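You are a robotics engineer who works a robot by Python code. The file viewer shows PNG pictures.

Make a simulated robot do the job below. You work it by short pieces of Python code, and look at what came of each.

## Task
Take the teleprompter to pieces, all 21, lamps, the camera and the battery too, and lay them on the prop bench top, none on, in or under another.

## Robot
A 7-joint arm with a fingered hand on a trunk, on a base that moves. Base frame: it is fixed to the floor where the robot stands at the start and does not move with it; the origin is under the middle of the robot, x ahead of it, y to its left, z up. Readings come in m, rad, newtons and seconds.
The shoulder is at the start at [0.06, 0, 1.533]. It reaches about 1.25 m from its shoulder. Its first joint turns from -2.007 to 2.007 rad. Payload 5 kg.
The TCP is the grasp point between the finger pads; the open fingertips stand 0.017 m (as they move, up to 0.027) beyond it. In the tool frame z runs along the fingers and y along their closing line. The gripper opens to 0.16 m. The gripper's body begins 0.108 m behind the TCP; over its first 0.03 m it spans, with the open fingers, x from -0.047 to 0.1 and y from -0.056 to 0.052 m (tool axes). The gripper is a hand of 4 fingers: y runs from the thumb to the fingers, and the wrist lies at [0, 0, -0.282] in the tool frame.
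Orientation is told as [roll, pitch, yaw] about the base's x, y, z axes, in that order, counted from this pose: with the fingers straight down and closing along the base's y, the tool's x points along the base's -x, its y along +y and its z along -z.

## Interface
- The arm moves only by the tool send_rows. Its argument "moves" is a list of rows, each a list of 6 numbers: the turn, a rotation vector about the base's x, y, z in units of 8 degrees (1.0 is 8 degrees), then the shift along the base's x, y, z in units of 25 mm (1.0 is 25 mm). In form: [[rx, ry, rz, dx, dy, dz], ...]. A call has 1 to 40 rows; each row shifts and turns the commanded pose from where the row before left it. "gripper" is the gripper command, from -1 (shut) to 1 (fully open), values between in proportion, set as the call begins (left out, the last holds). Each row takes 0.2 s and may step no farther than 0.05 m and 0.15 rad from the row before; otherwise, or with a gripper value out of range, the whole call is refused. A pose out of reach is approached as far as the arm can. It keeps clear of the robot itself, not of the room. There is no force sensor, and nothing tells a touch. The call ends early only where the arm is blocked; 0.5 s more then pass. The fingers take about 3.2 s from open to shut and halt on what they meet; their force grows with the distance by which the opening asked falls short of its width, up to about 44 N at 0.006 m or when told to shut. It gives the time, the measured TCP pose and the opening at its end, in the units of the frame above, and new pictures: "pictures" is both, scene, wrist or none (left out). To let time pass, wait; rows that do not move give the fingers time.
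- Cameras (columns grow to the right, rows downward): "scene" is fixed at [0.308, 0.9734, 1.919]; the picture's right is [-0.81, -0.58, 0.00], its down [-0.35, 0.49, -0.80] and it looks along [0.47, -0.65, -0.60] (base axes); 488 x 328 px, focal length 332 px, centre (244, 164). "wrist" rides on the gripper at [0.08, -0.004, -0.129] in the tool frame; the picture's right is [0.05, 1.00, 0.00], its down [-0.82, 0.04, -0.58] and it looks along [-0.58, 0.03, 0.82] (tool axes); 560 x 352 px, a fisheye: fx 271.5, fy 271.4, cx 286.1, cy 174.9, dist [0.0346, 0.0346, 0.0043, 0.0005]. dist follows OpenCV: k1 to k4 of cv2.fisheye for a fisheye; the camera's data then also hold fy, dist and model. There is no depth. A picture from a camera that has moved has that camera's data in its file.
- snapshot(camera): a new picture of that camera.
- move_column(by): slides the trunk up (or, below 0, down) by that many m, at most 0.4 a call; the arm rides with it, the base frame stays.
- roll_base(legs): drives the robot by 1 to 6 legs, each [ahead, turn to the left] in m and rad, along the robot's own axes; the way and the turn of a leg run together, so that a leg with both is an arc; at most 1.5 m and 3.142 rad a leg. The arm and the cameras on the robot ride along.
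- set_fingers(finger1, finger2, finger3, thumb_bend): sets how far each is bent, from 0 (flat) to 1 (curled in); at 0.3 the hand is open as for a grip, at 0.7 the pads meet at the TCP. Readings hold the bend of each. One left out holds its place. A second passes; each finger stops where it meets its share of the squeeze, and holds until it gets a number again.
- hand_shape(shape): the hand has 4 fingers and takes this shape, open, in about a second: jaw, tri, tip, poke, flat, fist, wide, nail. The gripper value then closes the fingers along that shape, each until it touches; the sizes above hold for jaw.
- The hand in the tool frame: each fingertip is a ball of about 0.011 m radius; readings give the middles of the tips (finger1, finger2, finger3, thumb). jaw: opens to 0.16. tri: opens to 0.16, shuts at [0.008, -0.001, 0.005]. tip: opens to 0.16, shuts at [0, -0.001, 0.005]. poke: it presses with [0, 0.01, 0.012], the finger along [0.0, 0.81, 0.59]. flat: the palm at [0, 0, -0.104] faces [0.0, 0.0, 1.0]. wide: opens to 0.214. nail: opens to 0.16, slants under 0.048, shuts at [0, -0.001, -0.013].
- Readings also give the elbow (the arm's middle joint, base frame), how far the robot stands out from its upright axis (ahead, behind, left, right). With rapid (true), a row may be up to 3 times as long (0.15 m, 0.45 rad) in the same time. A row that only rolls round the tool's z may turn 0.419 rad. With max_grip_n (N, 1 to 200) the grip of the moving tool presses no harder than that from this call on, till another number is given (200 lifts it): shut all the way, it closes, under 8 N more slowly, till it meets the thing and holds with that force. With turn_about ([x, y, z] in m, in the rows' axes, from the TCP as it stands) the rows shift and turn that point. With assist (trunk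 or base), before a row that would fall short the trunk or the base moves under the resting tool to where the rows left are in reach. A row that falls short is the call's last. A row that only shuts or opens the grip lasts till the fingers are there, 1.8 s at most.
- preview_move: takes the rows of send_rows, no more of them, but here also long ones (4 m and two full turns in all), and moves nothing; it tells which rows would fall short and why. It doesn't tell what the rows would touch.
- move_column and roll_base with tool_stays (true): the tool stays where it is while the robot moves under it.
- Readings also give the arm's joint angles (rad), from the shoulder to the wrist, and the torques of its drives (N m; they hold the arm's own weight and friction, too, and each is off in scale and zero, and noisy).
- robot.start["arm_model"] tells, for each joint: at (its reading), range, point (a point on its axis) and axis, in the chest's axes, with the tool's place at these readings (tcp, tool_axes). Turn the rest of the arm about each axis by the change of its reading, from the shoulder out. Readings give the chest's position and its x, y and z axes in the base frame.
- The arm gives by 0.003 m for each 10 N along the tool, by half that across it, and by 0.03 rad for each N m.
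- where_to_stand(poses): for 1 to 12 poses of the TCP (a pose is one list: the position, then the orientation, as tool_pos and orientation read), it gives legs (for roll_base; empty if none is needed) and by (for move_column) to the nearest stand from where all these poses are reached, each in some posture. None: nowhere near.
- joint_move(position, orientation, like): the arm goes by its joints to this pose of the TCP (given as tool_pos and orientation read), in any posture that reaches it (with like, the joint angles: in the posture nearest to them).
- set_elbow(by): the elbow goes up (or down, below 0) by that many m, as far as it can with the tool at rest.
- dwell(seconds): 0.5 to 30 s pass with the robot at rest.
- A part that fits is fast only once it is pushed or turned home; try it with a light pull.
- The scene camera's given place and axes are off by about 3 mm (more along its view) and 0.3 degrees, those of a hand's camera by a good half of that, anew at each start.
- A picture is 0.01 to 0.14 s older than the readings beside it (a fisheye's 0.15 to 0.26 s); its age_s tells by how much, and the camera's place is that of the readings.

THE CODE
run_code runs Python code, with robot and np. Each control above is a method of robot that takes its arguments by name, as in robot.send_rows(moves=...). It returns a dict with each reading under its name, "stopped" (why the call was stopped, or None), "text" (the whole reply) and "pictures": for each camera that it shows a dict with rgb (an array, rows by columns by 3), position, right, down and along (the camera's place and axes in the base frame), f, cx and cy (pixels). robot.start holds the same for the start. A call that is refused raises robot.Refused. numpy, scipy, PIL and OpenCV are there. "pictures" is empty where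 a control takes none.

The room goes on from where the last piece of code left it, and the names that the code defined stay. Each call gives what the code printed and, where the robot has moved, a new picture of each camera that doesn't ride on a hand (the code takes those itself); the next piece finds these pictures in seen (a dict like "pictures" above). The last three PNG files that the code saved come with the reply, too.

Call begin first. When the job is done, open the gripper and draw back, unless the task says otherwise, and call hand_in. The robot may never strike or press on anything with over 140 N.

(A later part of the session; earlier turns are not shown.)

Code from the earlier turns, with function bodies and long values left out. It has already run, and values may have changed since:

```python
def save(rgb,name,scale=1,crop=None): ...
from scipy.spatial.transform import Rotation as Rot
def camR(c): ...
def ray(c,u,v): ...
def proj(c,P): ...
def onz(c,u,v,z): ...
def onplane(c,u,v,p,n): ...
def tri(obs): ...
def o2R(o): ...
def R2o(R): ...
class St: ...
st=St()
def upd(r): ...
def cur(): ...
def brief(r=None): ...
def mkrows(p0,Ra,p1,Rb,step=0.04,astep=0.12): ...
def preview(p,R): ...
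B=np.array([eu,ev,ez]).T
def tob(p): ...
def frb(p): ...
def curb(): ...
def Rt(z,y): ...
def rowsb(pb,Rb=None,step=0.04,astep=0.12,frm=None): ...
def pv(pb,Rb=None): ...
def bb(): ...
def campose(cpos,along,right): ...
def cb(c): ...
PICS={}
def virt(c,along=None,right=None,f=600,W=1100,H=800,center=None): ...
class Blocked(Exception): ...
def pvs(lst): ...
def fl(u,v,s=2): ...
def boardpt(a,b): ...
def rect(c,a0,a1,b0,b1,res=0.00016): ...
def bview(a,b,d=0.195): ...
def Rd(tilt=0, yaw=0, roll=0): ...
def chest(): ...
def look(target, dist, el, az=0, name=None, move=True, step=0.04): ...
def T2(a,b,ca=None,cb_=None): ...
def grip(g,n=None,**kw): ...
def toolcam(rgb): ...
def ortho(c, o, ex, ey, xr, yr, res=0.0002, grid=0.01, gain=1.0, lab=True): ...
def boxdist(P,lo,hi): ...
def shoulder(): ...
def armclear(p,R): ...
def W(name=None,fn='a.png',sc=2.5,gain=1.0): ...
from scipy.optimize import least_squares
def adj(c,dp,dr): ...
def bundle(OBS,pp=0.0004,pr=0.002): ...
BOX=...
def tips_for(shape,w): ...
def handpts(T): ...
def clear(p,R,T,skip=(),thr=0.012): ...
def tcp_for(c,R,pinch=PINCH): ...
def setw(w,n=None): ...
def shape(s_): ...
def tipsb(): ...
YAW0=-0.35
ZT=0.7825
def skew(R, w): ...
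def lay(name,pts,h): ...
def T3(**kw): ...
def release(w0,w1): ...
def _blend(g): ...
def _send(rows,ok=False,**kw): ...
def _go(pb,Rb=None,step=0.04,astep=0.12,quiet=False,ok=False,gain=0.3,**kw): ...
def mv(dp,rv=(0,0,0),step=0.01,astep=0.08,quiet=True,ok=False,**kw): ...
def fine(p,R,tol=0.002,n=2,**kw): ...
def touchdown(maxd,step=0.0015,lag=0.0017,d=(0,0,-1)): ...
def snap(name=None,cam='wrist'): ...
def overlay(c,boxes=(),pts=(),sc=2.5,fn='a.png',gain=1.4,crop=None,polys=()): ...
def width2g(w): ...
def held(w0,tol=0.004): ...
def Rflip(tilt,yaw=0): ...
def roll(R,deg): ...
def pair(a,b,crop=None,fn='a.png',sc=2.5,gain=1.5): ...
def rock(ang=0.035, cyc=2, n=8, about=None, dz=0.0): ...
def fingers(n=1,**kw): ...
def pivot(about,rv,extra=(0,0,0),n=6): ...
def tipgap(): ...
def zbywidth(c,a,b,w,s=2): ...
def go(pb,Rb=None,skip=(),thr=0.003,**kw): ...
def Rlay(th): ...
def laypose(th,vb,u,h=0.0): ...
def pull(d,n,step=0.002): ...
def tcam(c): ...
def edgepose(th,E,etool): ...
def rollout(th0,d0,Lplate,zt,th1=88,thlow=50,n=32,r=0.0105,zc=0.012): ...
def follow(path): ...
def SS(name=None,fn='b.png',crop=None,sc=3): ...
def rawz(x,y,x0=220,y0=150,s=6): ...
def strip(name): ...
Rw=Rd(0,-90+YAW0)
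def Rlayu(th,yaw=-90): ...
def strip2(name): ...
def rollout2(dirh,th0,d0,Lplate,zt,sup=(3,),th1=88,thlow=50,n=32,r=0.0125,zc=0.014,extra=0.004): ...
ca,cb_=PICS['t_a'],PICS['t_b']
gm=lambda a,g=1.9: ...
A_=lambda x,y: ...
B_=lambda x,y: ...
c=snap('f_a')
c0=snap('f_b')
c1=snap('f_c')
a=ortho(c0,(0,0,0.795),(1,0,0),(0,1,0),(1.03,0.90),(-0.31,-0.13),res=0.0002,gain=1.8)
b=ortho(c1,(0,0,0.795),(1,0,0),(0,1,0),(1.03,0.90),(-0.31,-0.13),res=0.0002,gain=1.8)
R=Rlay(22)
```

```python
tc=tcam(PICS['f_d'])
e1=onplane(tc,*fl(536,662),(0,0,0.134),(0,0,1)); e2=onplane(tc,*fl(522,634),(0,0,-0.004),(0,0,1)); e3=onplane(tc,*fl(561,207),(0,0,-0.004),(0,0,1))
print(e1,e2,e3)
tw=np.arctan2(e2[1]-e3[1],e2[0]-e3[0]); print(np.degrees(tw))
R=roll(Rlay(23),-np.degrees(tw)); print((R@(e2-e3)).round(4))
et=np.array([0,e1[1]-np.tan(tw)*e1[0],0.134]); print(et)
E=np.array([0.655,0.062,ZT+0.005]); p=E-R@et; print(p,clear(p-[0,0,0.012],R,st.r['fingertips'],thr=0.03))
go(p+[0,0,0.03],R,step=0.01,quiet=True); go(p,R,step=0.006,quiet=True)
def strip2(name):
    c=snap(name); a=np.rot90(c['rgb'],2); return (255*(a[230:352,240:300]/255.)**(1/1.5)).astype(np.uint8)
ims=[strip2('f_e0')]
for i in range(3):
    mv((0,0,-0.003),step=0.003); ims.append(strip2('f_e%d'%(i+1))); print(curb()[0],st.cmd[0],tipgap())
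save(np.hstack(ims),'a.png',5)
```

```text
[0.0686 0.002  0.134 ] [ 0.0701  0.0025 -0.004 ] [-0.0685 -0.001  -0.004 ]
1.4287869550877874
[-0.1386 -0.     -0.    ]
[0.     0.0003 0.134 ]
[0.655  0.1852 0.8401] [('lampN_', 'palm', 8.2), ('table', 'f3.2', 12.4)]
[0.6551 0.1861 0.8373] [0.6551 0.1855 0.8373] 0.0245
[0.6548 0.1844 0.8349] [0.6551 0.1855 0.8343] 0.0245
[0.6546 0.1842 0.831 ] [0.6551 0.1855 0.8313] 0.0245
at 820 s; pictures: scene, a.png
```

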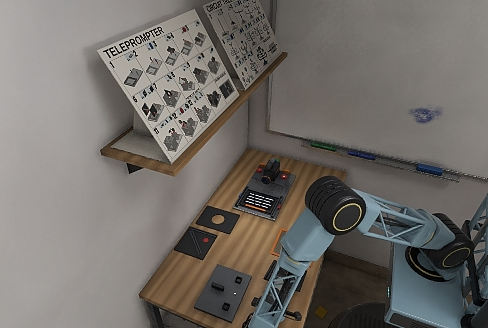

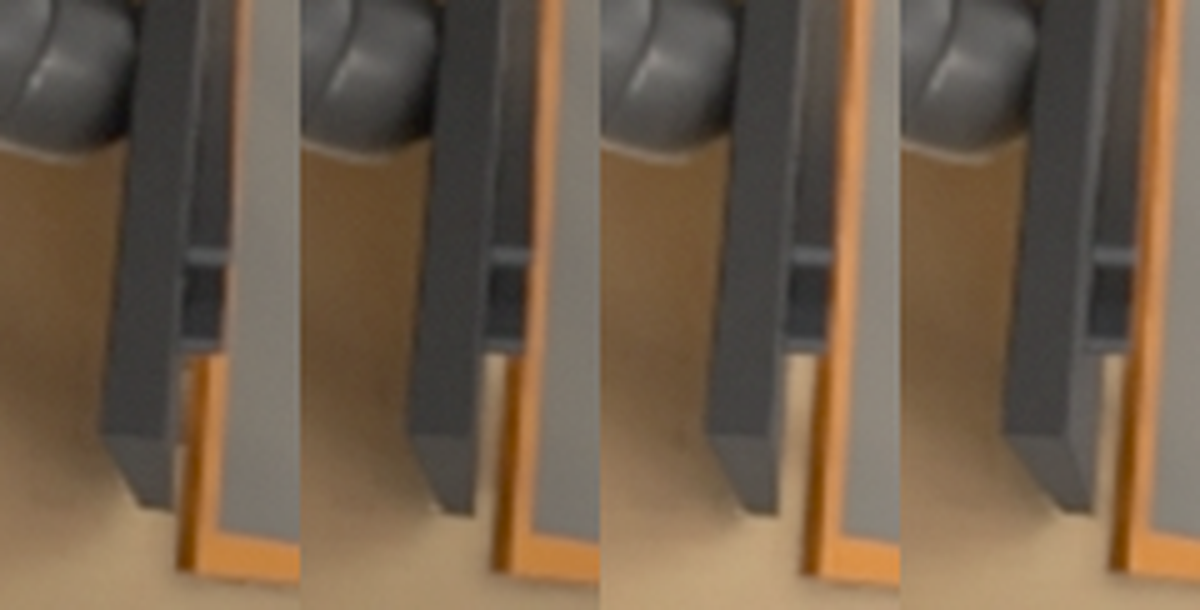

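```python
fingers(thumb_bend=0.6)
fingers(3,thumb_bend=0.0)
W('f_f','a.png',2,1.3)
path=rollout2((0,-1,0),23,0.129,0.138,0.782,sup=(0,1,2),r=0.0105,zc=0.0125,thlow=54)
for x in path[::4]+[path[-1]]: print(np.round(x[0],4),np.round(x[2:],1),clear(x[0],x[1],st.r['fingertips'],thr=0.015))
pv_=pvs([(x[0],x[1]) for x in path[3::4]]); print(pv_)
if 'every row' in pv_:
    follow(path[:16]); W('f_g','a.png',2,1.3)
    follow(path[16:]); W('f_h','b.png',2,1.3); bb()
```

```text
[0.7, 0.7, 0.7, 0.6] [[0.0304, 0.0094, 0.0058], [0.0, 0.0098, 0.0071], [-0.0302, 0.0083, 0.0066], [0.0001, -0.0301, 0.0027]]
[0.7, 0.7, 0.7, 0.26] [[0.0304, 0.0094, 0.0058], [0.0, 0.0098, 0.0071], [-0.0302, 0.0083, 0.0066], [0.0005, -0.1181, -0.0115]]
[0.6551 0.1861 0.8297] [25. 21. 21.] [('lampN_', 'f3.2', 12.7)]
[0.6551 0.1885 0.8231] [33.2 17.6 17.6] []
[0.6551 0.1904 0.8163] [41.3 14.4 14.4] [('table', 'f2.0', 10.7)]
[0.6551 0.1919 0.8092] [49.4 11.3 11.3] [('table', 'f2.0', 4.0)]
[0.6551 0.1929 0.8049] [57.5  9.6  9.6] [('table', 'f2.0', 0.2)]
[0.6551 0.1939 0.8042] [65.7  9.4 15.4] [('table', 'f2.0', 0.2)]
[0.6551 0.1951 0.8033] [73.8  9.2 23.5] [('table', 'f2.0', 0.2)]
[0.6551 0.1964 0.8022] [81.9  8.9 31.7] [('table', 'f2.0', 0.3)]
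[0.6551 0.1974 0.8013] [88.   8.7 37.8] [('table', 'f2.0', 0.4)]
8 every row is in reach
t 833.7 P [0.6556 0.197  0.8012] z [ 0.003 -0.034 -0.999] y [-0.026  0.999 -0.034] w 0.1173 stop None q [-0.    0.58  0.5   2.22 -0.66  0.5  -0.56] elb [0.5  0.02 1.48]
at 834 s; pictures: scene, a.png, b.png
```

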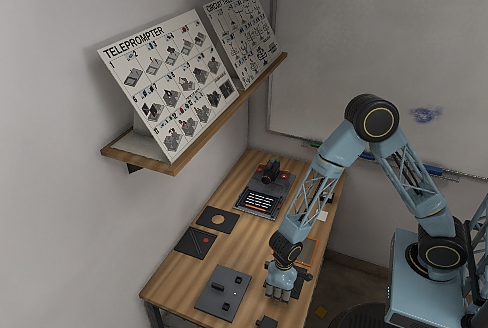

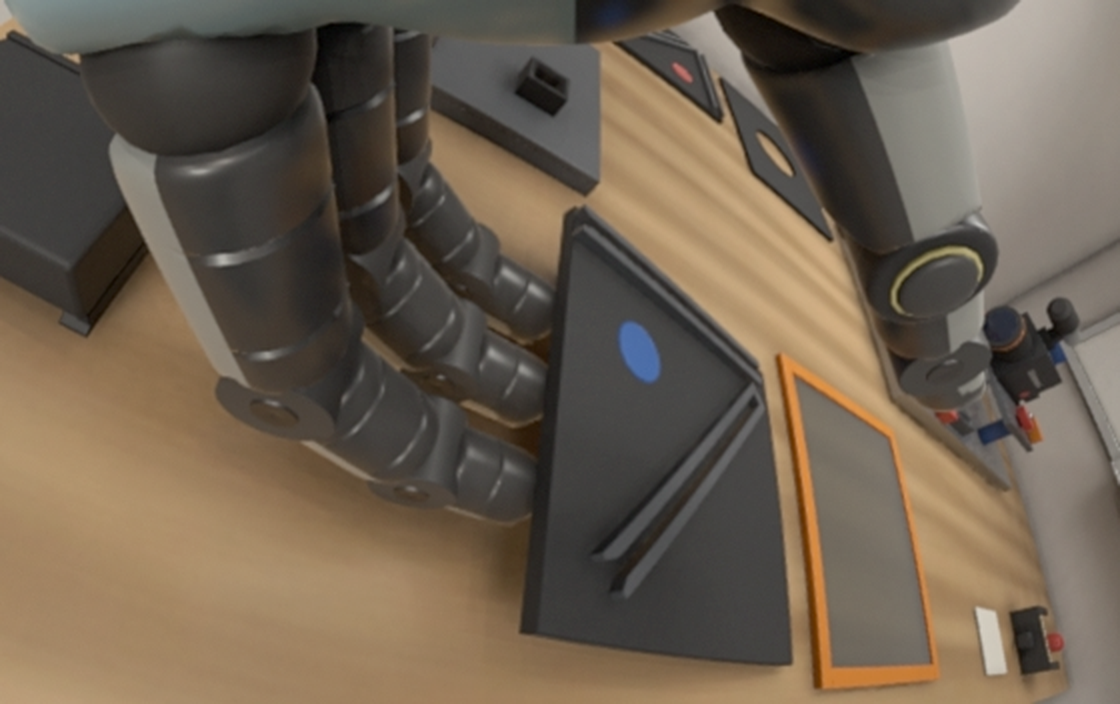

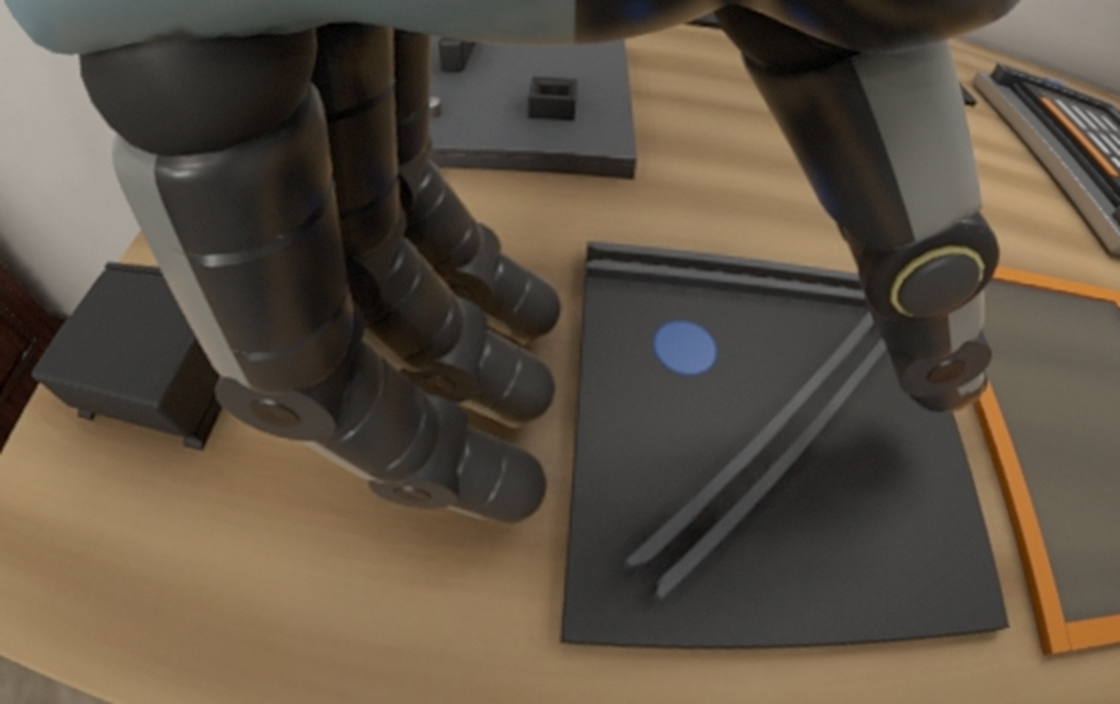

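```python
c=PICS['f_h']
pts=[onz(c,*fl(*q),0.787) for q in [(587,255),(562,641),(1008,628),(1043,655)]]; print(np.round(pts,4))
lay('sideF_',[pts[0],pts[1],pts[2],pts[0]+pts[2]-pts[1]],0.011)
mv((0,0.005,0.01),step=0.005); mv((0,0,0.10),step=0.02)
shape('jaw'); setw(0.16)
go((0.70,-0.15,0.97),Rd(20,0),quiet=True)
p,R=look((0.897,-0.39,0.895),0.24,10,0,move=False); print(clear(p,R,st.r['fingertips'],thr=0.03),armclear(p,R))
go(p+[-0.03,0,0.03],R,quiet=True); go(p,R,quiet=True); c=snap('m_a'); overlay(c,['cam','lens','mic','card','batt','shoe','pocket'],gain=1.7,fn='a.png')
W('m_a','b.png',2.5,1.7)
```

```text
[[0.7199 0.1883 0.787 ]
 [0.5858 0.1888 0.787 ]
 [0.5853 0.0514 0.787 ]
 [0.5757 0.0388 0.787 ]]
sideF_ [[0.585, 0.051, 0.782], [0.72, 0.189, 0.794]]
P [ 0.809 -0.389  0.903] wrist [ 0.61  -0.389  1.103] tips [[0.795, -0.297, 0.882], [0.816, -0.299, 0.902], [0.838, -0.3, 0.923], [0.809, -0.482, 0.897]]
[] (0.338, 0.118)
t 844.6 P [ 0.7275 -0.2367  0.9552] z [ 0.484  0.003 -0.875] y [0.01  1.    0.009] w 0.1599 stop None q [ 0.63  0.24  0.1   2.3   0.96  0.27 -2.98] elb [ 0.33 -0.1   1.56]
chest axes: [[0.9745, 0.2245, -0.0001], [-0.2245, 0.9745, 0.0001], [0.0002, 0.0, 1.0]]
Traceback (most recent call last):
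  File "code103", line 10, in go
    return _go2(pb,Rb,**kw)
  File "code35", line 22, in go
    return _go(pb,Rb,**kw)
  File "code57", line 20, in _go
    r=_send(rowsb(pb,st.cmd[1] if Rb is None else Rb,step,astep,frm=st.cmd),ok,**kw); _blend(gain)
  File "code57", line 16, in _send
    if not ok: raise Blocked(str(r['stopped']))
               ^^^^^^^^^^^^^^^^^^^^^^^^^^^^^^^^
Blocked: None
at 845 s; pictures: scene
```

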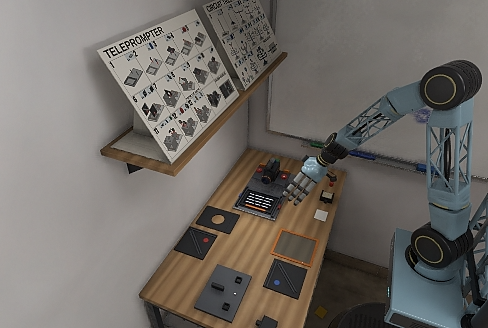

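```python
AM=robot.start['arm_model']
def FK(q,r=None):
    r=r or st.r; Rm=np.eye(3); t=np.zeros(3); pts=[]
    for i in range(7):
        P=np.array(AM['point'][i]); a=np.array(AM['axis'][i]); pts.append(Rm@P+t)
        Q=Rot.from_rotvec(a/np.linalg.norm(a)*(q[i]-AM['at'][i])).as_matrix()
        t=t+Rm@(P-Q@P); Rm=Rm@Q
    C=np.array(r['chest axes']).T; c0=np.array(r['chest position'])
    p=c0+C@(Rm@np.array(AM['tcp'])+t); R=C@Rm@np.array(AM['tool_axes']).T
    return tob(p),B.T@R,[tob(c0+C@x) for x in pts]
print(FK(st.r['joint angles'])[:2],curb())
def IK(p,R,q0,w=0.02):
    lo,hi=np.array(AM['range']).T
    def f(q):
        a,b,_=FK(q); return np.r_[(a-p)*10,Rot.from_matrix(b@R.T).as_rotvec()*3,w*(q-q0)]
    s=least_squares(f,np.clip(q0,lo+1e-3,hi-1e-3),bounds=(lo,hi)); return s.x,float(np.linalg.norm(s.fun[:6]))
print(IK(p,R,np.array([0.6,0.3,0,2.2,0,-0.6,-1.5])))
```

```text
(array([ 0.7277, -0.2359,  0.9567]), array([[-0.8743,  0.0089,  0.4854],
       [ 0.011 ,  1.    ,  0.0014],
       [-0.4854,  0.0067, -0.8742]])) (array([ 0.7275, -0.2367,  0.9552]), array([[-0.8751,  0.0102,  0.4839],
       [ 0.0131,  0.9999,  0.0027],
       [-0.4838,  0.0088, -0.8751]]))
(array([ 0.6993,  0.557 , -0.0646,  2.0742, -1.3583, -0.5432, -0.7585]), 0.0009029020917050301)
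at 845 s; pictures: none, as the robot has not moved
```

```python
print(R2o(B@curb()[1]),st.r['orientation'])
def jpath(q1,n=12):
    q0=np.array(st.r['joint angles']); out=[]
    for t in np.linspace(0,1,n+1):
        a,b,J=FK(q0+(q1-q0)*t); out.append((a.round(3).tolist(),clear(a,b,st.r['fingertips'],thr=0.03)[:1],armclear(a,b),round(J[3][2],2)))
    return out
def jm(p,R,like):
    r=upd(robot.joint_move(position=list(map(float,frb(p))),orientation=list(map(float,R2o(B@R))),like=list(map(float,like)))); st.cmd=curb(); bb(); return r
go((0.72,-0.23,1.03),Rd(20,0),quiet=True); bb()
pt=np.array((0.76,-0.36,1.03)); q1,e=IK(pt,R,np.array([0.6,0.3,0,2.2,-0.8,-0.6,-1.2])); print(q1,e)
for x in jpath(q1): print(x)
```

```text
[ 0.01  -0.505  0.207] [0.01, -0.505, 0.207]
t 845.7 P [ 0.7199 -0.2296  1.0323] z [ 0.339  0.001 -0.941] y [0.005 1.    0.003] w 0.1599 stop None q [ 0.35  0.14 -0.15  2.17  0.34  0.56 -2.32] elb [ 0.3  -0.05  1.57]
[ 0.5953  0.2775 -0.2055  2.161  -1.6955 -0.5754 -0.385 ] 0.0006748908253218673
([0.72, -0.229, 1.031], [], (0.24, 0.294), np.float64(1.57))
([0.718, -0.277, 1.029], [], (0.245, 0.252), np.float64(1.57))
([0.719, -0.32, 1.032], [], (0.25, 0.22), np.float64(1.57))
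([0.725, -0.357, 1.039], [], (0.256, 0.194), np.float64(1.57))
([0.733, -0.386, 1.047], [], (0.26, 0.167), np.float64(1.57))
([0.744, -0.407, 1.056], [], (0.263, 0.147), np.float64(1.56))
([0.755, -0.42, 1.064], [], (0.264, 0.134), np.float64(1.56))
([0.766, -0.425, 1.068], [], (0.265, 0.129), np.float64(1.56))
([0.775, -0.422, 1.069], [], (0.266, 0.13), np.float64(1.56))
([0.781, -0.413, 1.065], [], (0.269, 0.137), np.float64(1.56))
([0.781, -0.399, 1.057], [], (0.276, 0.15), np.float64(1.56))
([0.774, -0.38, 1.045], [], (0.288, 0.167), np.float64(1.55))
([0.76, -0.36, 1.03], [], (0.303, 0.172), np.float64(1.55))
at 846 s; pictures: scene
```

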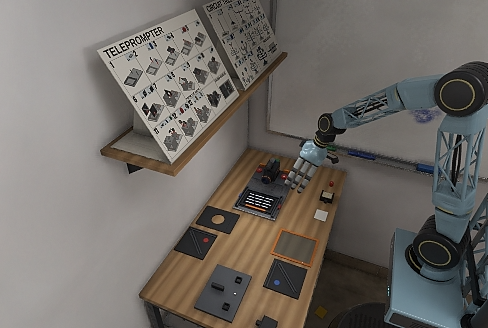

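```python
jm(pt,R,q1)
go(p+[-0.03,0,0.03],R,quiet=True); go(p,R); c=snap('m_a'); overlay(c,['cam','lens','mic','card','batt','shoe','pocket'],gain=1.7,fn='a.png',crop=(400,200,1100,700),sc=5)
W('m_a','b.png',2.5,1.7)
```

```text
t 850.6 P [ 0.7581 -0.3597  1.0303] z [ 0.707 -0.    -0.707] y [0.035 0.999 0.035] w 0.1599 stop None q [ 0.6   0.28 -0.2   2.16 -1.68 -0.57 -0.4 ] elb [ 0.34 -0.12  1.55]
t 853.3 P [ 0.8098 -0.3875  0.9038] z [ 0.699  0.002 -0.716] y [0.036 0.999 0.038] w 0.1599 stop None q [ 0.58  0.56 -0.2   2.07 -1.36 -0.6  -0.71] elb [ 0.45 -0.18  1.48]
at 854 s; pictures: scene, a.png, b.png
```

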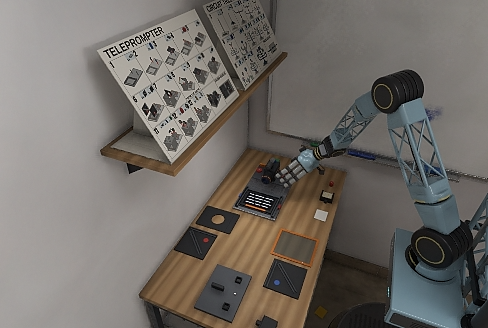

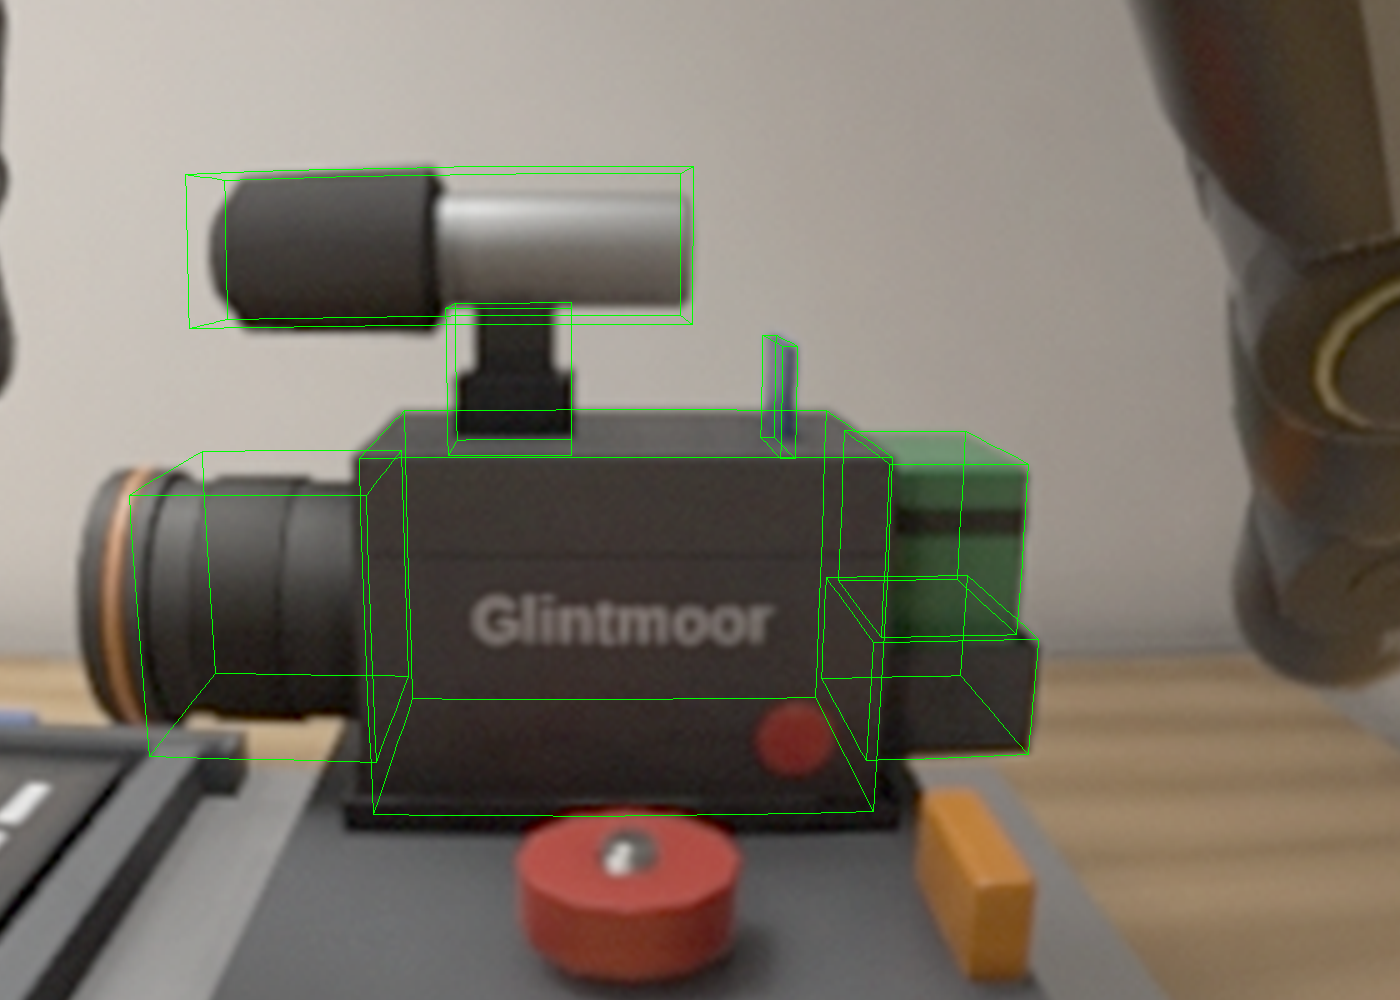

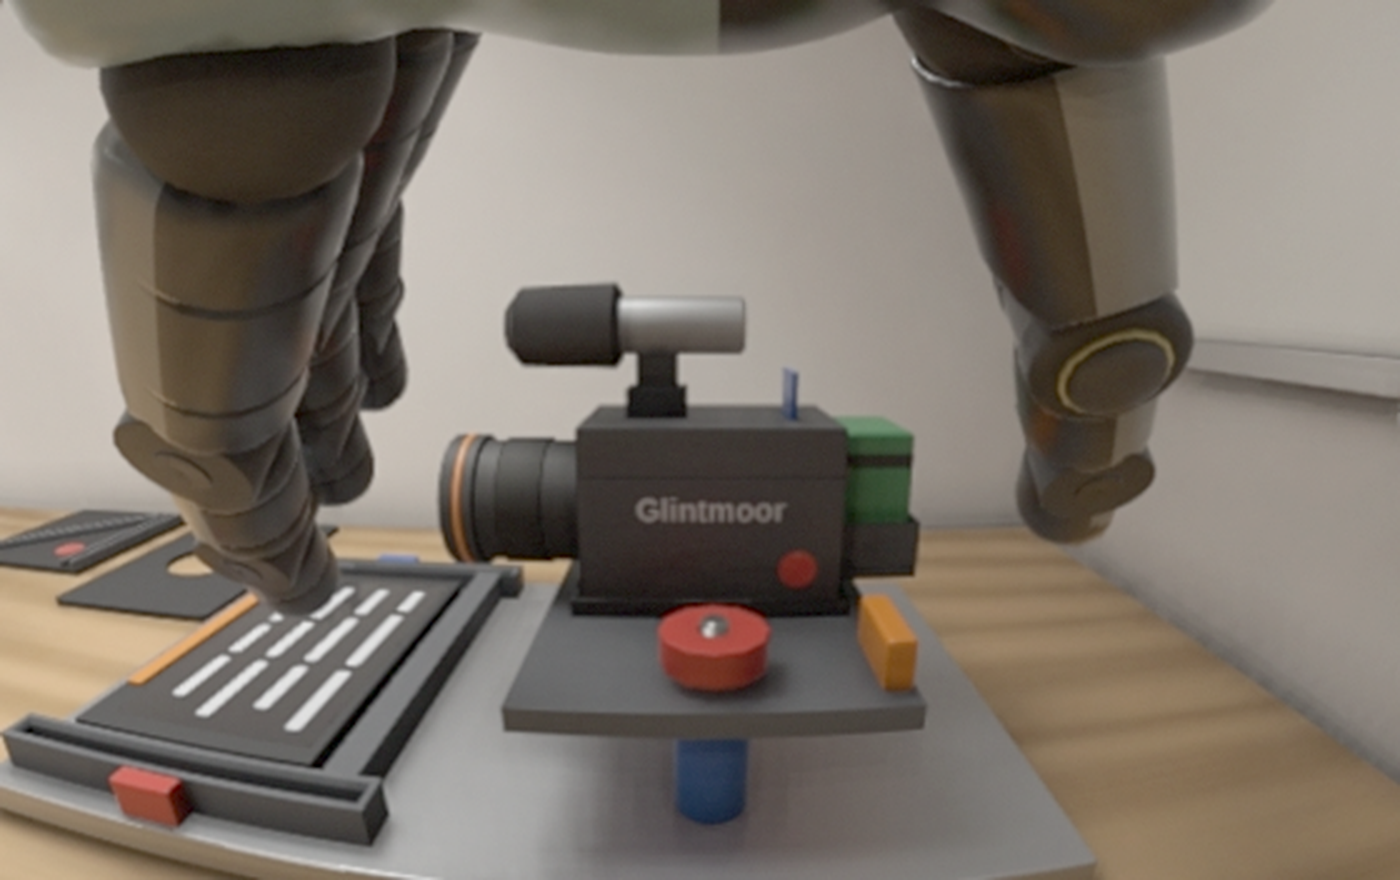

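```python
BOX['lens']=((0.8735,-0.355,0.85),(0.9195,-0.305,0.896))
go(st.cmd[0]+[-0.04,0,0.05],quiet=True)
shape('tip'); setw(0.098)
Rm=skew(Rd(72,YAW0),0.084); cm=np.array([0.8972,-0.3662,0.9365]); pm=tcp_for(cm,Rm)
print(clear(pm,Rm,st.r['fingertips'],thr=0.02),armclear(pm,Rm))
print(pvs([(pm+[-0.06,0,0.03],Rm),(pm,Rm)]))
go(pm+[-0.07,0,0.03],Rm,quiet=True); fine(pm+[-0.035,0,0.008],Rm)
c=snap('m_b'); overlay(c,['mic','card','cam'],pts=tipsb(),gain=1.7)
```

```text
[('mic', 'f2.0', 6.1), ('card', 'th.0', 6.4)] (0.337, 0.157)
3 every row is in reach
t 861.4 P [ 0.8578 -0.3655  0.9452] z [ 0.95   0.023 -0.311] y [-0.022  1.     0.006] w 0.0977 stop None q [ 0.58  0.67 -0.2   2.14 -0.88 -1.11 -1.2 ] elb [ 0.48 -0.2   1.45]
at 862 s; pictures: scene, a.png
```

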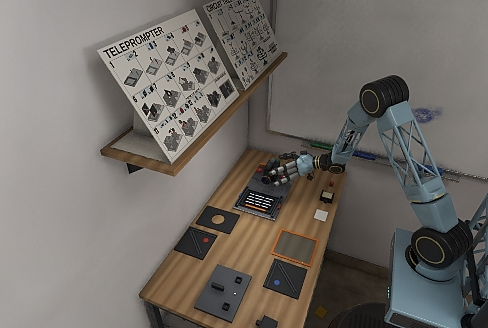

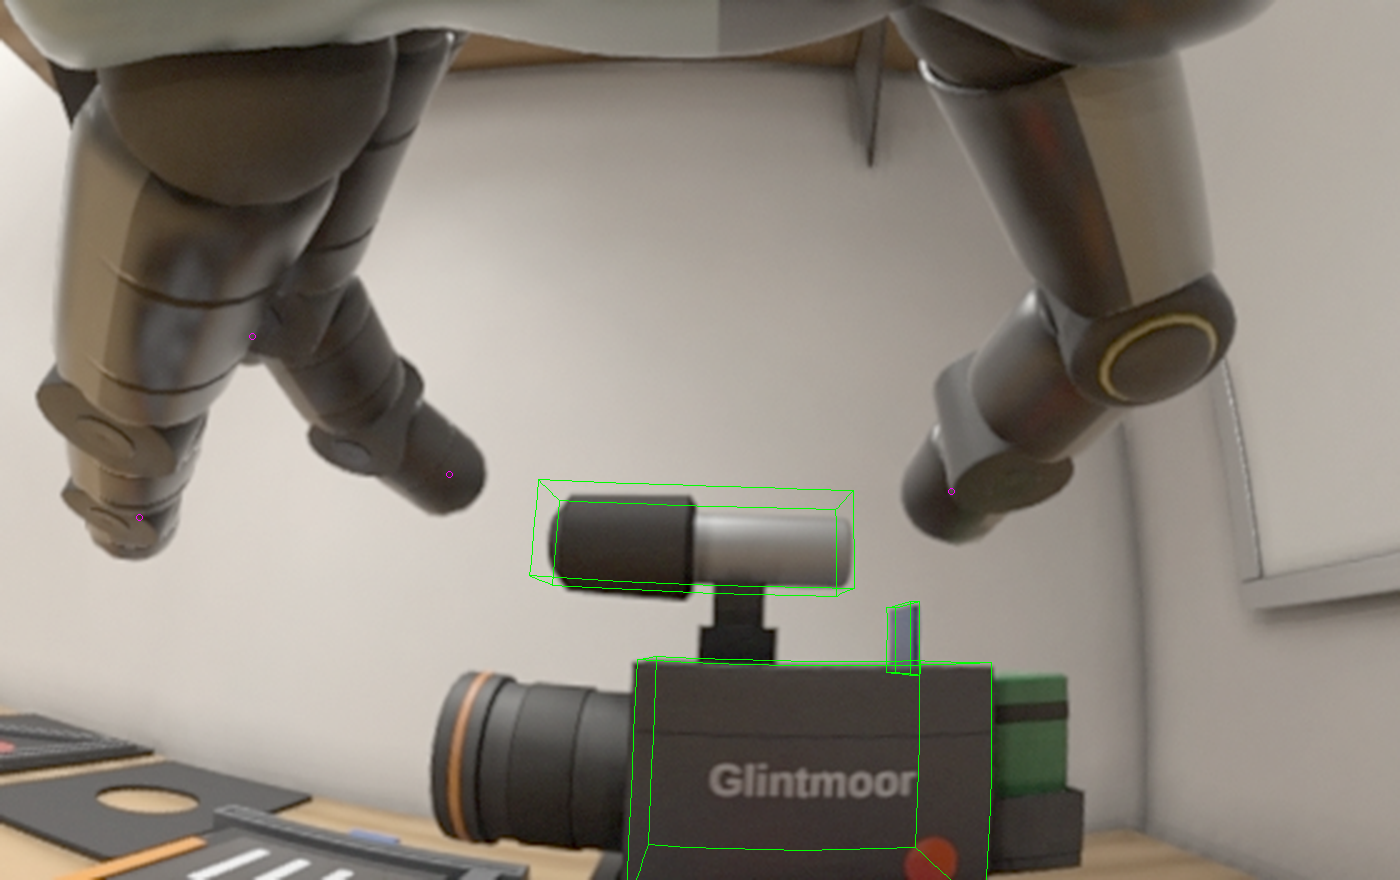

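```python
cm=np.array([0.8972,-0.3662,0.9352]); pm=tcp_for(cm,Rm)
go(pm+[-0.012,0,0.003],Rm,step=0.01,quiet=True); fine(pm,Rm,step=0.006); print(tipsb().round(4))
setw(0,10); w0=st.r['gripper_width']; print(w0,tipsb().round(4))
c0=snap('m_c')
pull((0,0,1),4,0.002)
c1=snap('m_d')
a=ortho(c0,(0.885,0,0),(0,1,0),(0,0,1),(-0.30,-0.47),(0.96,0.86),res=0.0002,gain=1.8)
b=ortho(c1,(0.885,0,0),(0,1,0),(0,0,1),(-0.30,-0.47),(0.96,0.86),res=0.0002,gain=1.8)
save(np.vstack([a,b]),'a.png',1)
```

```text
t 863.7 P [ 0.893 -0.367  0.937] z [ 0.951  0.011 -0.308] y [-0.01   1.     0.006] w 0.0977 stop None q [ 0.55  0.7  -0.19  2.07 -0.83 -1.07 -1.19] elb [ 0.49 -0.2   1.43]
[[ 0.868  -0.2423  0.9138]
 [ 0.8984 -0.3084  0.9355]
 [ 0.8897 -0.2454  0.9694]
 [ 0.8968 -0.4292  0.9353]]
0.0764 [[ 0.8843 -0.2665  0.9083]
 [ 0.8981 -0.3193  0.9352]
 [ 0.9048 -0.2666  0.965 ]
 [ 0.898  -0.418   0.9356]]
lag mm [1.7, -0.4, 0.3, -0.3] w 0.0764
at 869 s; pictures: scene, a.png
```

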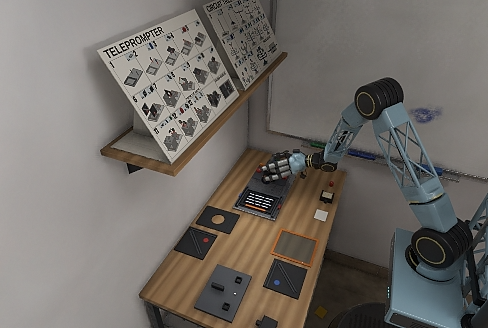

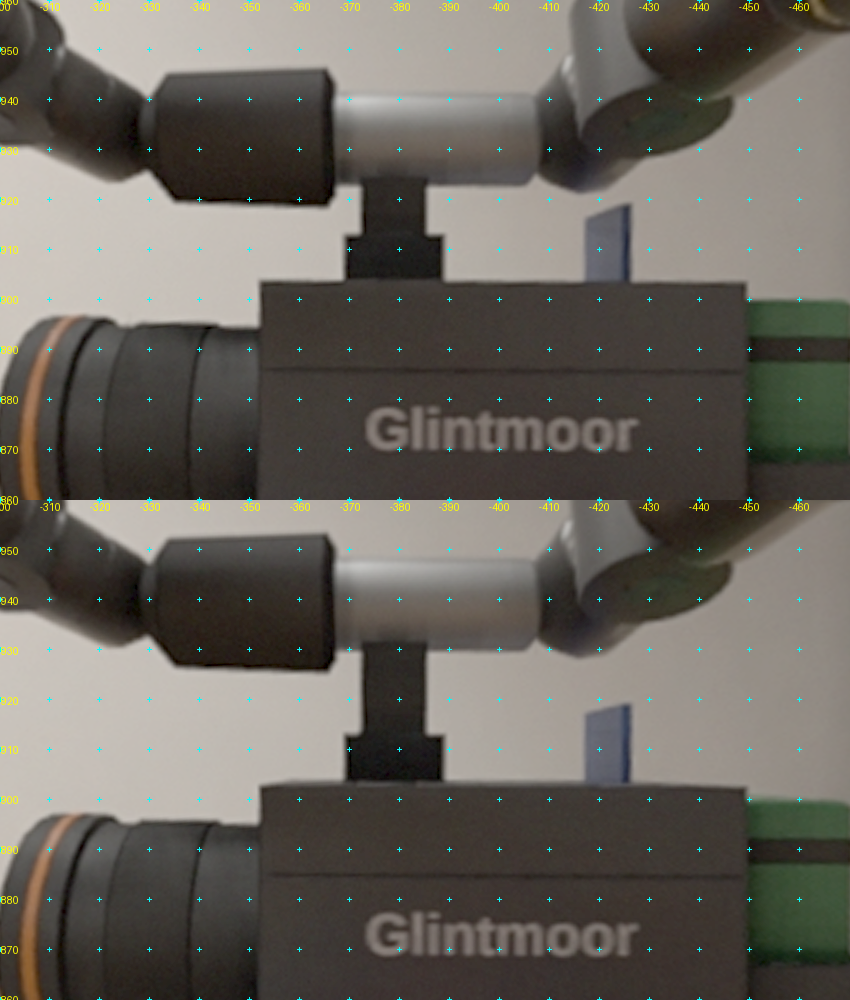

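```python
pull((0,0,1),5,0.004); held(w0)
del BOX['mic']; BOX['shoe']=((0.886,-0.389,0.9),(0.908,-0.367,0.914))
c1=snap('m_e'); save(ortho(c1,(0.891,0,0),(0,1,0),(0,0,1),(-0.30,-0.47),(0.99,0.89),res=0.0002,gain=1.8),'a.png',1)
mv((0,0,0.02),step=0.01)
Rl=skew(Rd(-4,0),0.08); 
lst=[((0.78,-0.33,0.99),Rm),((0.74,-0.30,0.97),skew(Rd(35,0),0.08)),((0.72,-0.30,0.93),Rl),((0.72,-0.30,0.80),Rl)]
print(pvs(lst))
q=np.array(st.r['joint angles'])
for p_,R_ in lst:
    q,e=IK(np.array(p_),R_,q); print(q.round(2),e)
```

```text
lag mm [-0.3, -1.3, -1.4, 0.0, 0.6] w 0.0764
6 every row is in reach
[ 0.6   0.5  -0.24  2.34 -0.92 -1.14 -1.23] 5.241842811533325e-05
[ 0.25  0.31 -0.47  2.24 -1.77 -0.53 -0.31] 0.0007887659426720162
[-0.21  0.69 -0.97  1.89 -2.5  -1.    0.52] 0.00033002823595002125
[-0.1   0.84 -0.81  1.93 -2.33 -0.82  0.41] 7.823261205522957e-05
at 873 s; pictures: scene, a.png
```

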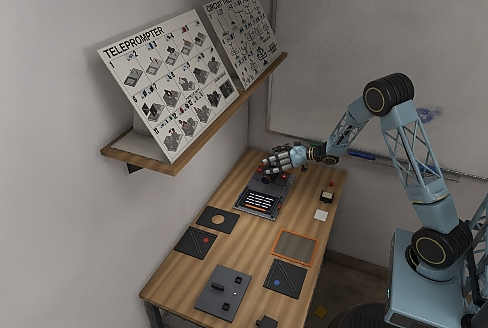

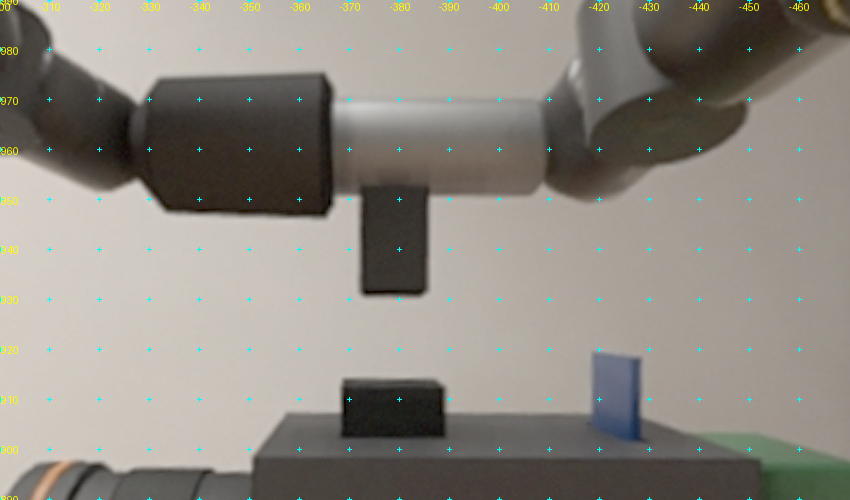

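```python
for p_,R_ in lst[:3]: go(p_,R_,step=0.02,astep=0.08,quiet=True); held(w0)
bb()
print(clear(np.array((0.72,-0.30,0.80)),Rl,st.r['fingertips'],thr=0.02))
go((0.72,-0.30,0.812),Rl,step=0.015)
W('m_f','a.png',2,1.5)
```

```text
t 879.4 P [ 0.7199 -0.3004  0.9295] z [-0.063  0.022 -0.998] y [0.002 1.    0.022] w 0.076 stop None q [-0.09  0.6  -0.79  1.89 -2.65 -0.93  0.64] elb [ 0.5  -0.01  1.48]
[('table', 'th.0', 0.6)]
t 881.5 P [ 0.7207 -0.2996  0.813 ] z [-0.067  0.021 -0.998] y [0.002 1.    0.021] w 0.076 stop None q [-0.04  0.78 -0.73  1.93 -2.45 -0.78  0.49] elb [ 0.57 -0.02  1.42]
at 882 s; pictures: scene, a.png
```

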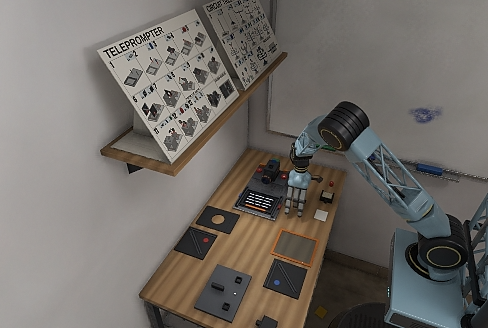

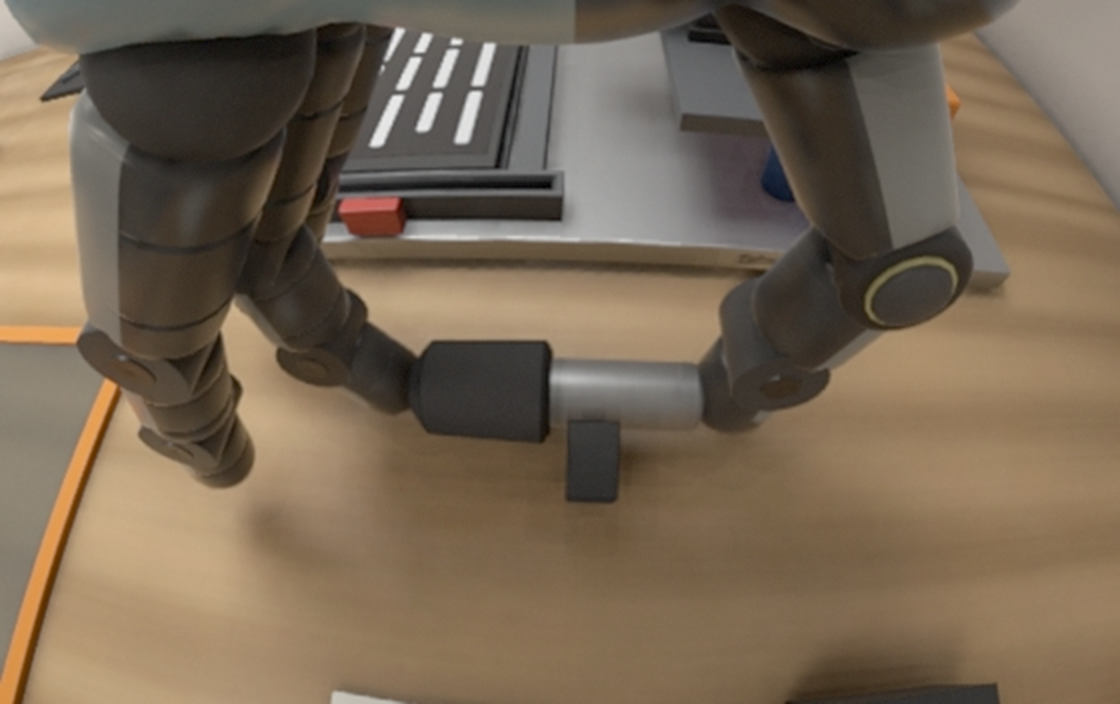

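```python
mv((0,0,-0.006),step=0.003)
touchdown(0.008)
W('m_g','a.png',2,1.5)
release(0.077,0.10)
mv((0,0,0.06),step=0.012)
c=W('m_h','b.png',2,1.5)
```

```text
touchdown 0.009 [0.6, 0.3, 0.5, 1.8, 1.3, 2.5] P [ 0.7207 -0.2996  0.7998]
at 892 s; pictures: scene, a.png, b.png
```

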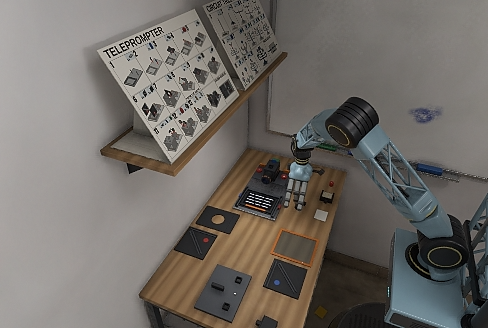

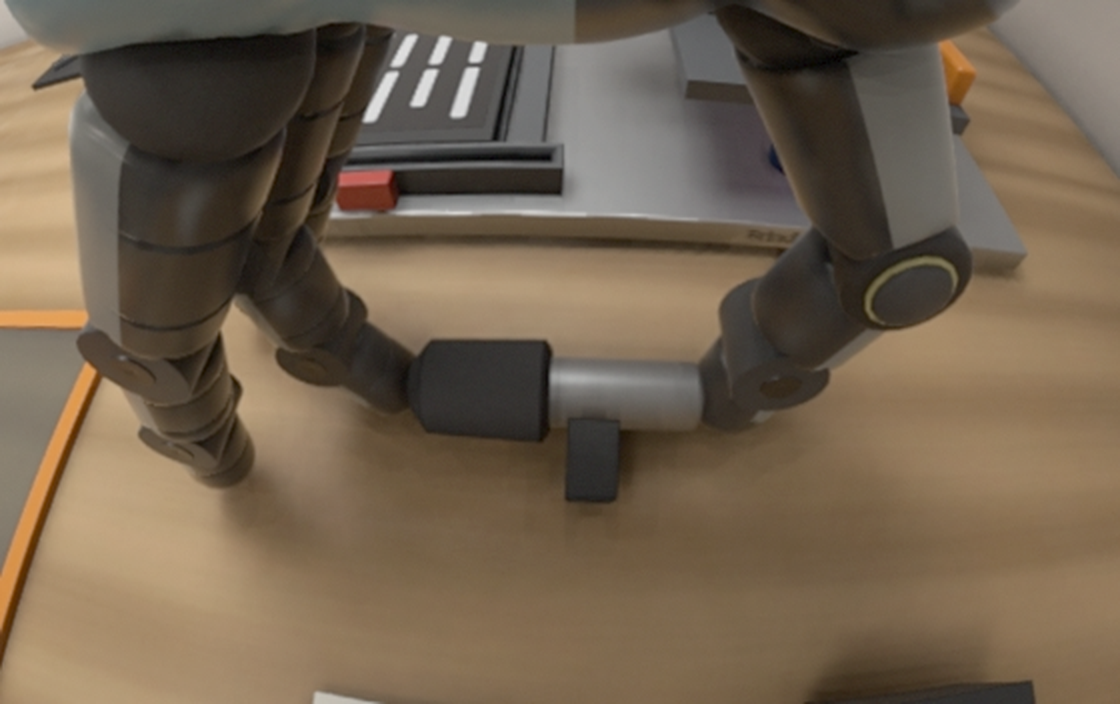

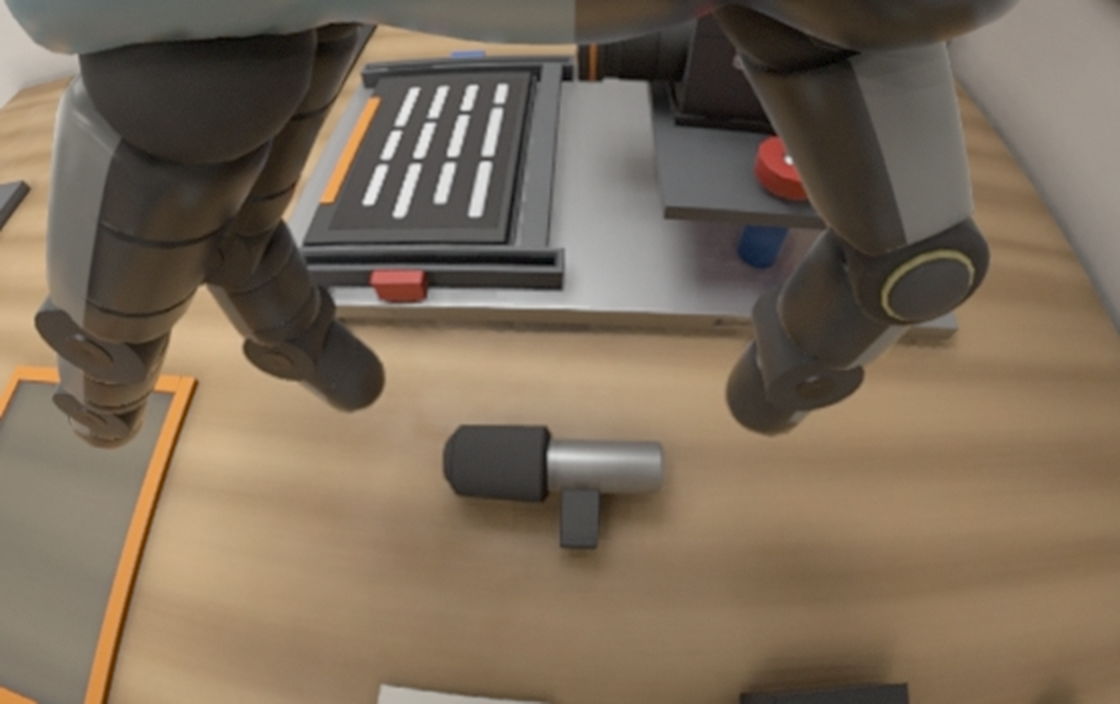

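```python
c=PICS['m_h']
pts=[onz(c,*fl(*q),0.795) for q in [(444,430),(664,440),(560,548),(598,548)]]; print(np.round(pts,4)); lay('mic_',pts,0.027)
go((0.74,-0.30,1.0),Rd(0,0),quiet=True)
Rc=skew(Rd(0,YAW0),0.002); pt=np.array((0.84,-0.38,1.0))
q1,e=IK(pt,Rc,np.array([0.6,0.5,0,1.8,0,0.8,-2.0])); print(q1,e)
for x in jpath(q1): print(x)
```

```text
[[ 0.7281 -0.2555  0.795 ]
 [ 0.7271 -0.3421  0.795 ]
 [ 0.6839 -0.3033  0.795 ]
 [ 0.6844 -0.3169  0.795 ]]
mic_ [[0.684, -0.342, 0.782], [0.728, -0.256, 0.81]]
[ 0.6206  0.6413  0.0829  1.4174  0.0494  1.1418 -2.1346] 0.00015406983731629603
([0.739, -0.298, 1.001], [], (0.142, 0.247), np.float64(1.49))
([0.825, -0.314, 1.001], [], (0.136, 0.233), np.float64(1.49))
([0.897, -0.341, 1.017], [], (0.131, 0.226), np.float64(1.49))
([0.95, -0.378, 1.042], [], (0.127, 0.177), np.float64(1.48))
([0.98, -0.423, 1.067], [], (0.123, 0.14), np.float64(1.48))
([0.986, -0.471, 1.085], [], (0.12, 0.114), np.float64(1.48))
([0.973, -0.513, 1.09], [], (0.116, 0.075), np.float64(1.47))
([0.945, -0.542, 1.08], [], (0.111, 0.048), np.float64(1.47))
([0.911, -0.552, 1.058], [], (0.106, 0.038), np.float64(1.47))
([0.879, -0.539, 1.03], [], (0.1, 0.048), np.float64(1.46))
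([0.854, -0.502, 1.004], [], (0.092, 0.079), np.float64(1.46))
([0.841, -0.447, 0.991], [], (0.083, 0.112), np.float64(1.46))
([0.84, -0.38, 1.0], [], (0.073, 0.168), np.float64(1.46))
at 893 s; pictures: scene
```

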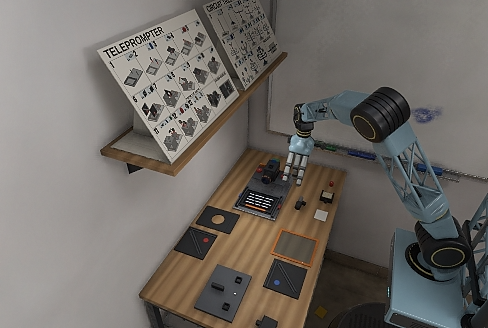

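```python
go((0.70,-0.05,1.02),Rd(0,0))
pt=np.array((0.72,-0.05,1.02)); q1,e=IK(pt,Rd(0,0),np.array([0.1,0.3,0,2.1,0,0.8,-1.6])); print(q1,e)
J=jpath(q1)
for x in J: print(x)
if all(min(x[2])>0.06 and not x[1] for x in J):
    jm(pt,Rd(0,0),q1)
    setw(0.016)
    cc=np.array([0.8968,-0.4245,0.9158]); pc=tcp_for(cc,Rc)
    go(pc+[-0.03,0.05,0.06],Rc,quiet=True); fine(pc+[0,0,0.022],Rc); print(armclear(*st.cmd),clear(pc,Rc,st.r['fingertips']))
    c=snap('c_a'); overlay(c,['card','cam','batt','shoe'],pts=tipsb(),gain=1.7,crop=(450,300,950,700),sc=6)
```

```text
t 895.1 P [ 0.7079 -0.1094  1.0148] z [-0.003 -0.001 -1.   ] y [ 0.001  1.    -0.001] w 0.1012 stop None q [-0.62  0.32 -0.96  2.07 -2.81 -0.91  1.06] elb [0.36 0.07 1.55]
chest axes: [[0.9745, 0.2244, 0.0], [-0.2244, 0.9745, 0.0], [0.0, 0.0, 1.0]]
Traceback (most recent call last):
  File "code103", line 10, in go
    return _go2(pb,Rb,**kw)
  File "code35", line 22, in go
    return _go(pb,Rb,**kw)
  File "code57", line 20, in _go
    r=_send(rowsb(pb,st.cmd[1] if Rb is None else Rb,step,astep,frm=st.cmd),ok,**kw); _blend(gain)
  File "code57", line 16, in _send
    if not ok: raise Blocked(str(r['stopped']))
               ^^^^^^^^^^^^^^^^^^^^^^^^^^^^^^^^
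Blocked: None
at 895 s; pictures: scene
```

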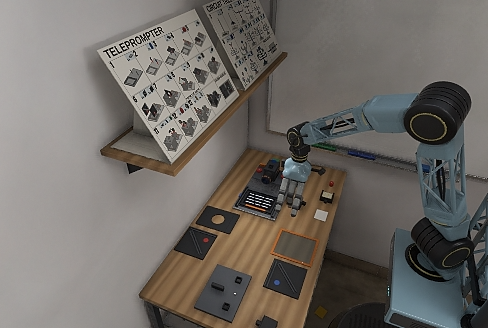

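```python
pt=np.array((0.72,-0.08,1.02)); q1,e=IK(pt,Rd(0,0),np.array([0.1,0.3,0,2.1,0,0.8,-1.6])); print(q1,e)
J=jpath(q1)
for x in J: print(x)
if all(min(x[2])>0.06 and not x[1] for x in J):
    jm(pt,Rd(0,0),q1)
    setw(0.016)
    cc=np.array([0.8968,-0.4245,0.9158]); pc=tcp_for(cc,Rc)
    go(pc+[-0.03,0.05,0.06],Rc,quiet=True); fine(pc+[0,0,0.022],Rc); print(armclear(*st.cmd),clear(pc,Rc,st.r['fingertips']))
    c=snap('c_a'); overlay(c,['card','cam','batt','shoe'],pts=tipsb(),gain=1.7,crop=(450,300,950,700),sc=6)
```

```text
[ 0.1393  0.2085 -0.0059  2.0498  0.0018  0.8834 -1.7124] 3.497870003340085e-05
([0.707, -0.109, 1.014], [], (0.163, 0.397), np.float64(1.55))
([0.77, -0.084, 1.017], [], (0.163, 0.349), np.float64(1.55))
([0.828, -0.074, 1.032], [], (0.162, 0.297), np.float64(1.55))
([0.875, -0.081, 1.053], [], (0.162, 0.249), np.float64(1.55))
([0.908, -0.102, 1.074], [], (0.157, 0.219), np.float64(1.55))
([0.923, -0.132, 1.09], [], (0.152, 0.201), np.float64(1.55))
([0.922, -0.165, 1.096], [], (0.151, 0.19), np.float64(1.55))
([0.904, -0.192, 1.091], [], (0.153, 0.195), np.float64(1.55))
([0.875, -0.206, 1.077], [], (0.157, 0.216), np.float64(1.56))
([0.837, -0.204, 1.057], [], (0.155, 0.251), np.float64(1.56))
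([0.795, -0.181, 1.036], [], (0.153, 0.294), np.float64(1.56))
([0.755, -0.139, 1.022], [], (0.151, 0.34), np.float64(1.56))
([0.72, -0.08, 1.02], [], (0.15, 0.385), np.float64(1.56))
t 902.0 P [ 0.7201 -0.0812  1.0193] z [ 0.004 -0.001 -1.   ] y [ 0.001  1.    -0.001] w 0.1012 stop None q [ 0.13  0.21 -0.02  2.05  0.01  0.88 -1.72] elb [ 0.34 -0.03  1.56]
t 908.4 P [ 0.8974 -0.423   0.9415] z [-0.007  0.115 -0.993] y [0.009 0.993 0.115] w 0.0168 stop None q [ 0.56  0.84 -0.03  1.19  0.12  1.19 -2.18] elb [ 0.53 -0.22  1.38]
(0.102, 0.126) [('cam', 'th.0', 1.6), ('batt', 'th.0', 2.9), ('shoe', 'f2.0', 3.4), ('card', 'th.0', 7.3)]
at 909 s; pictures: scene, a.png
```

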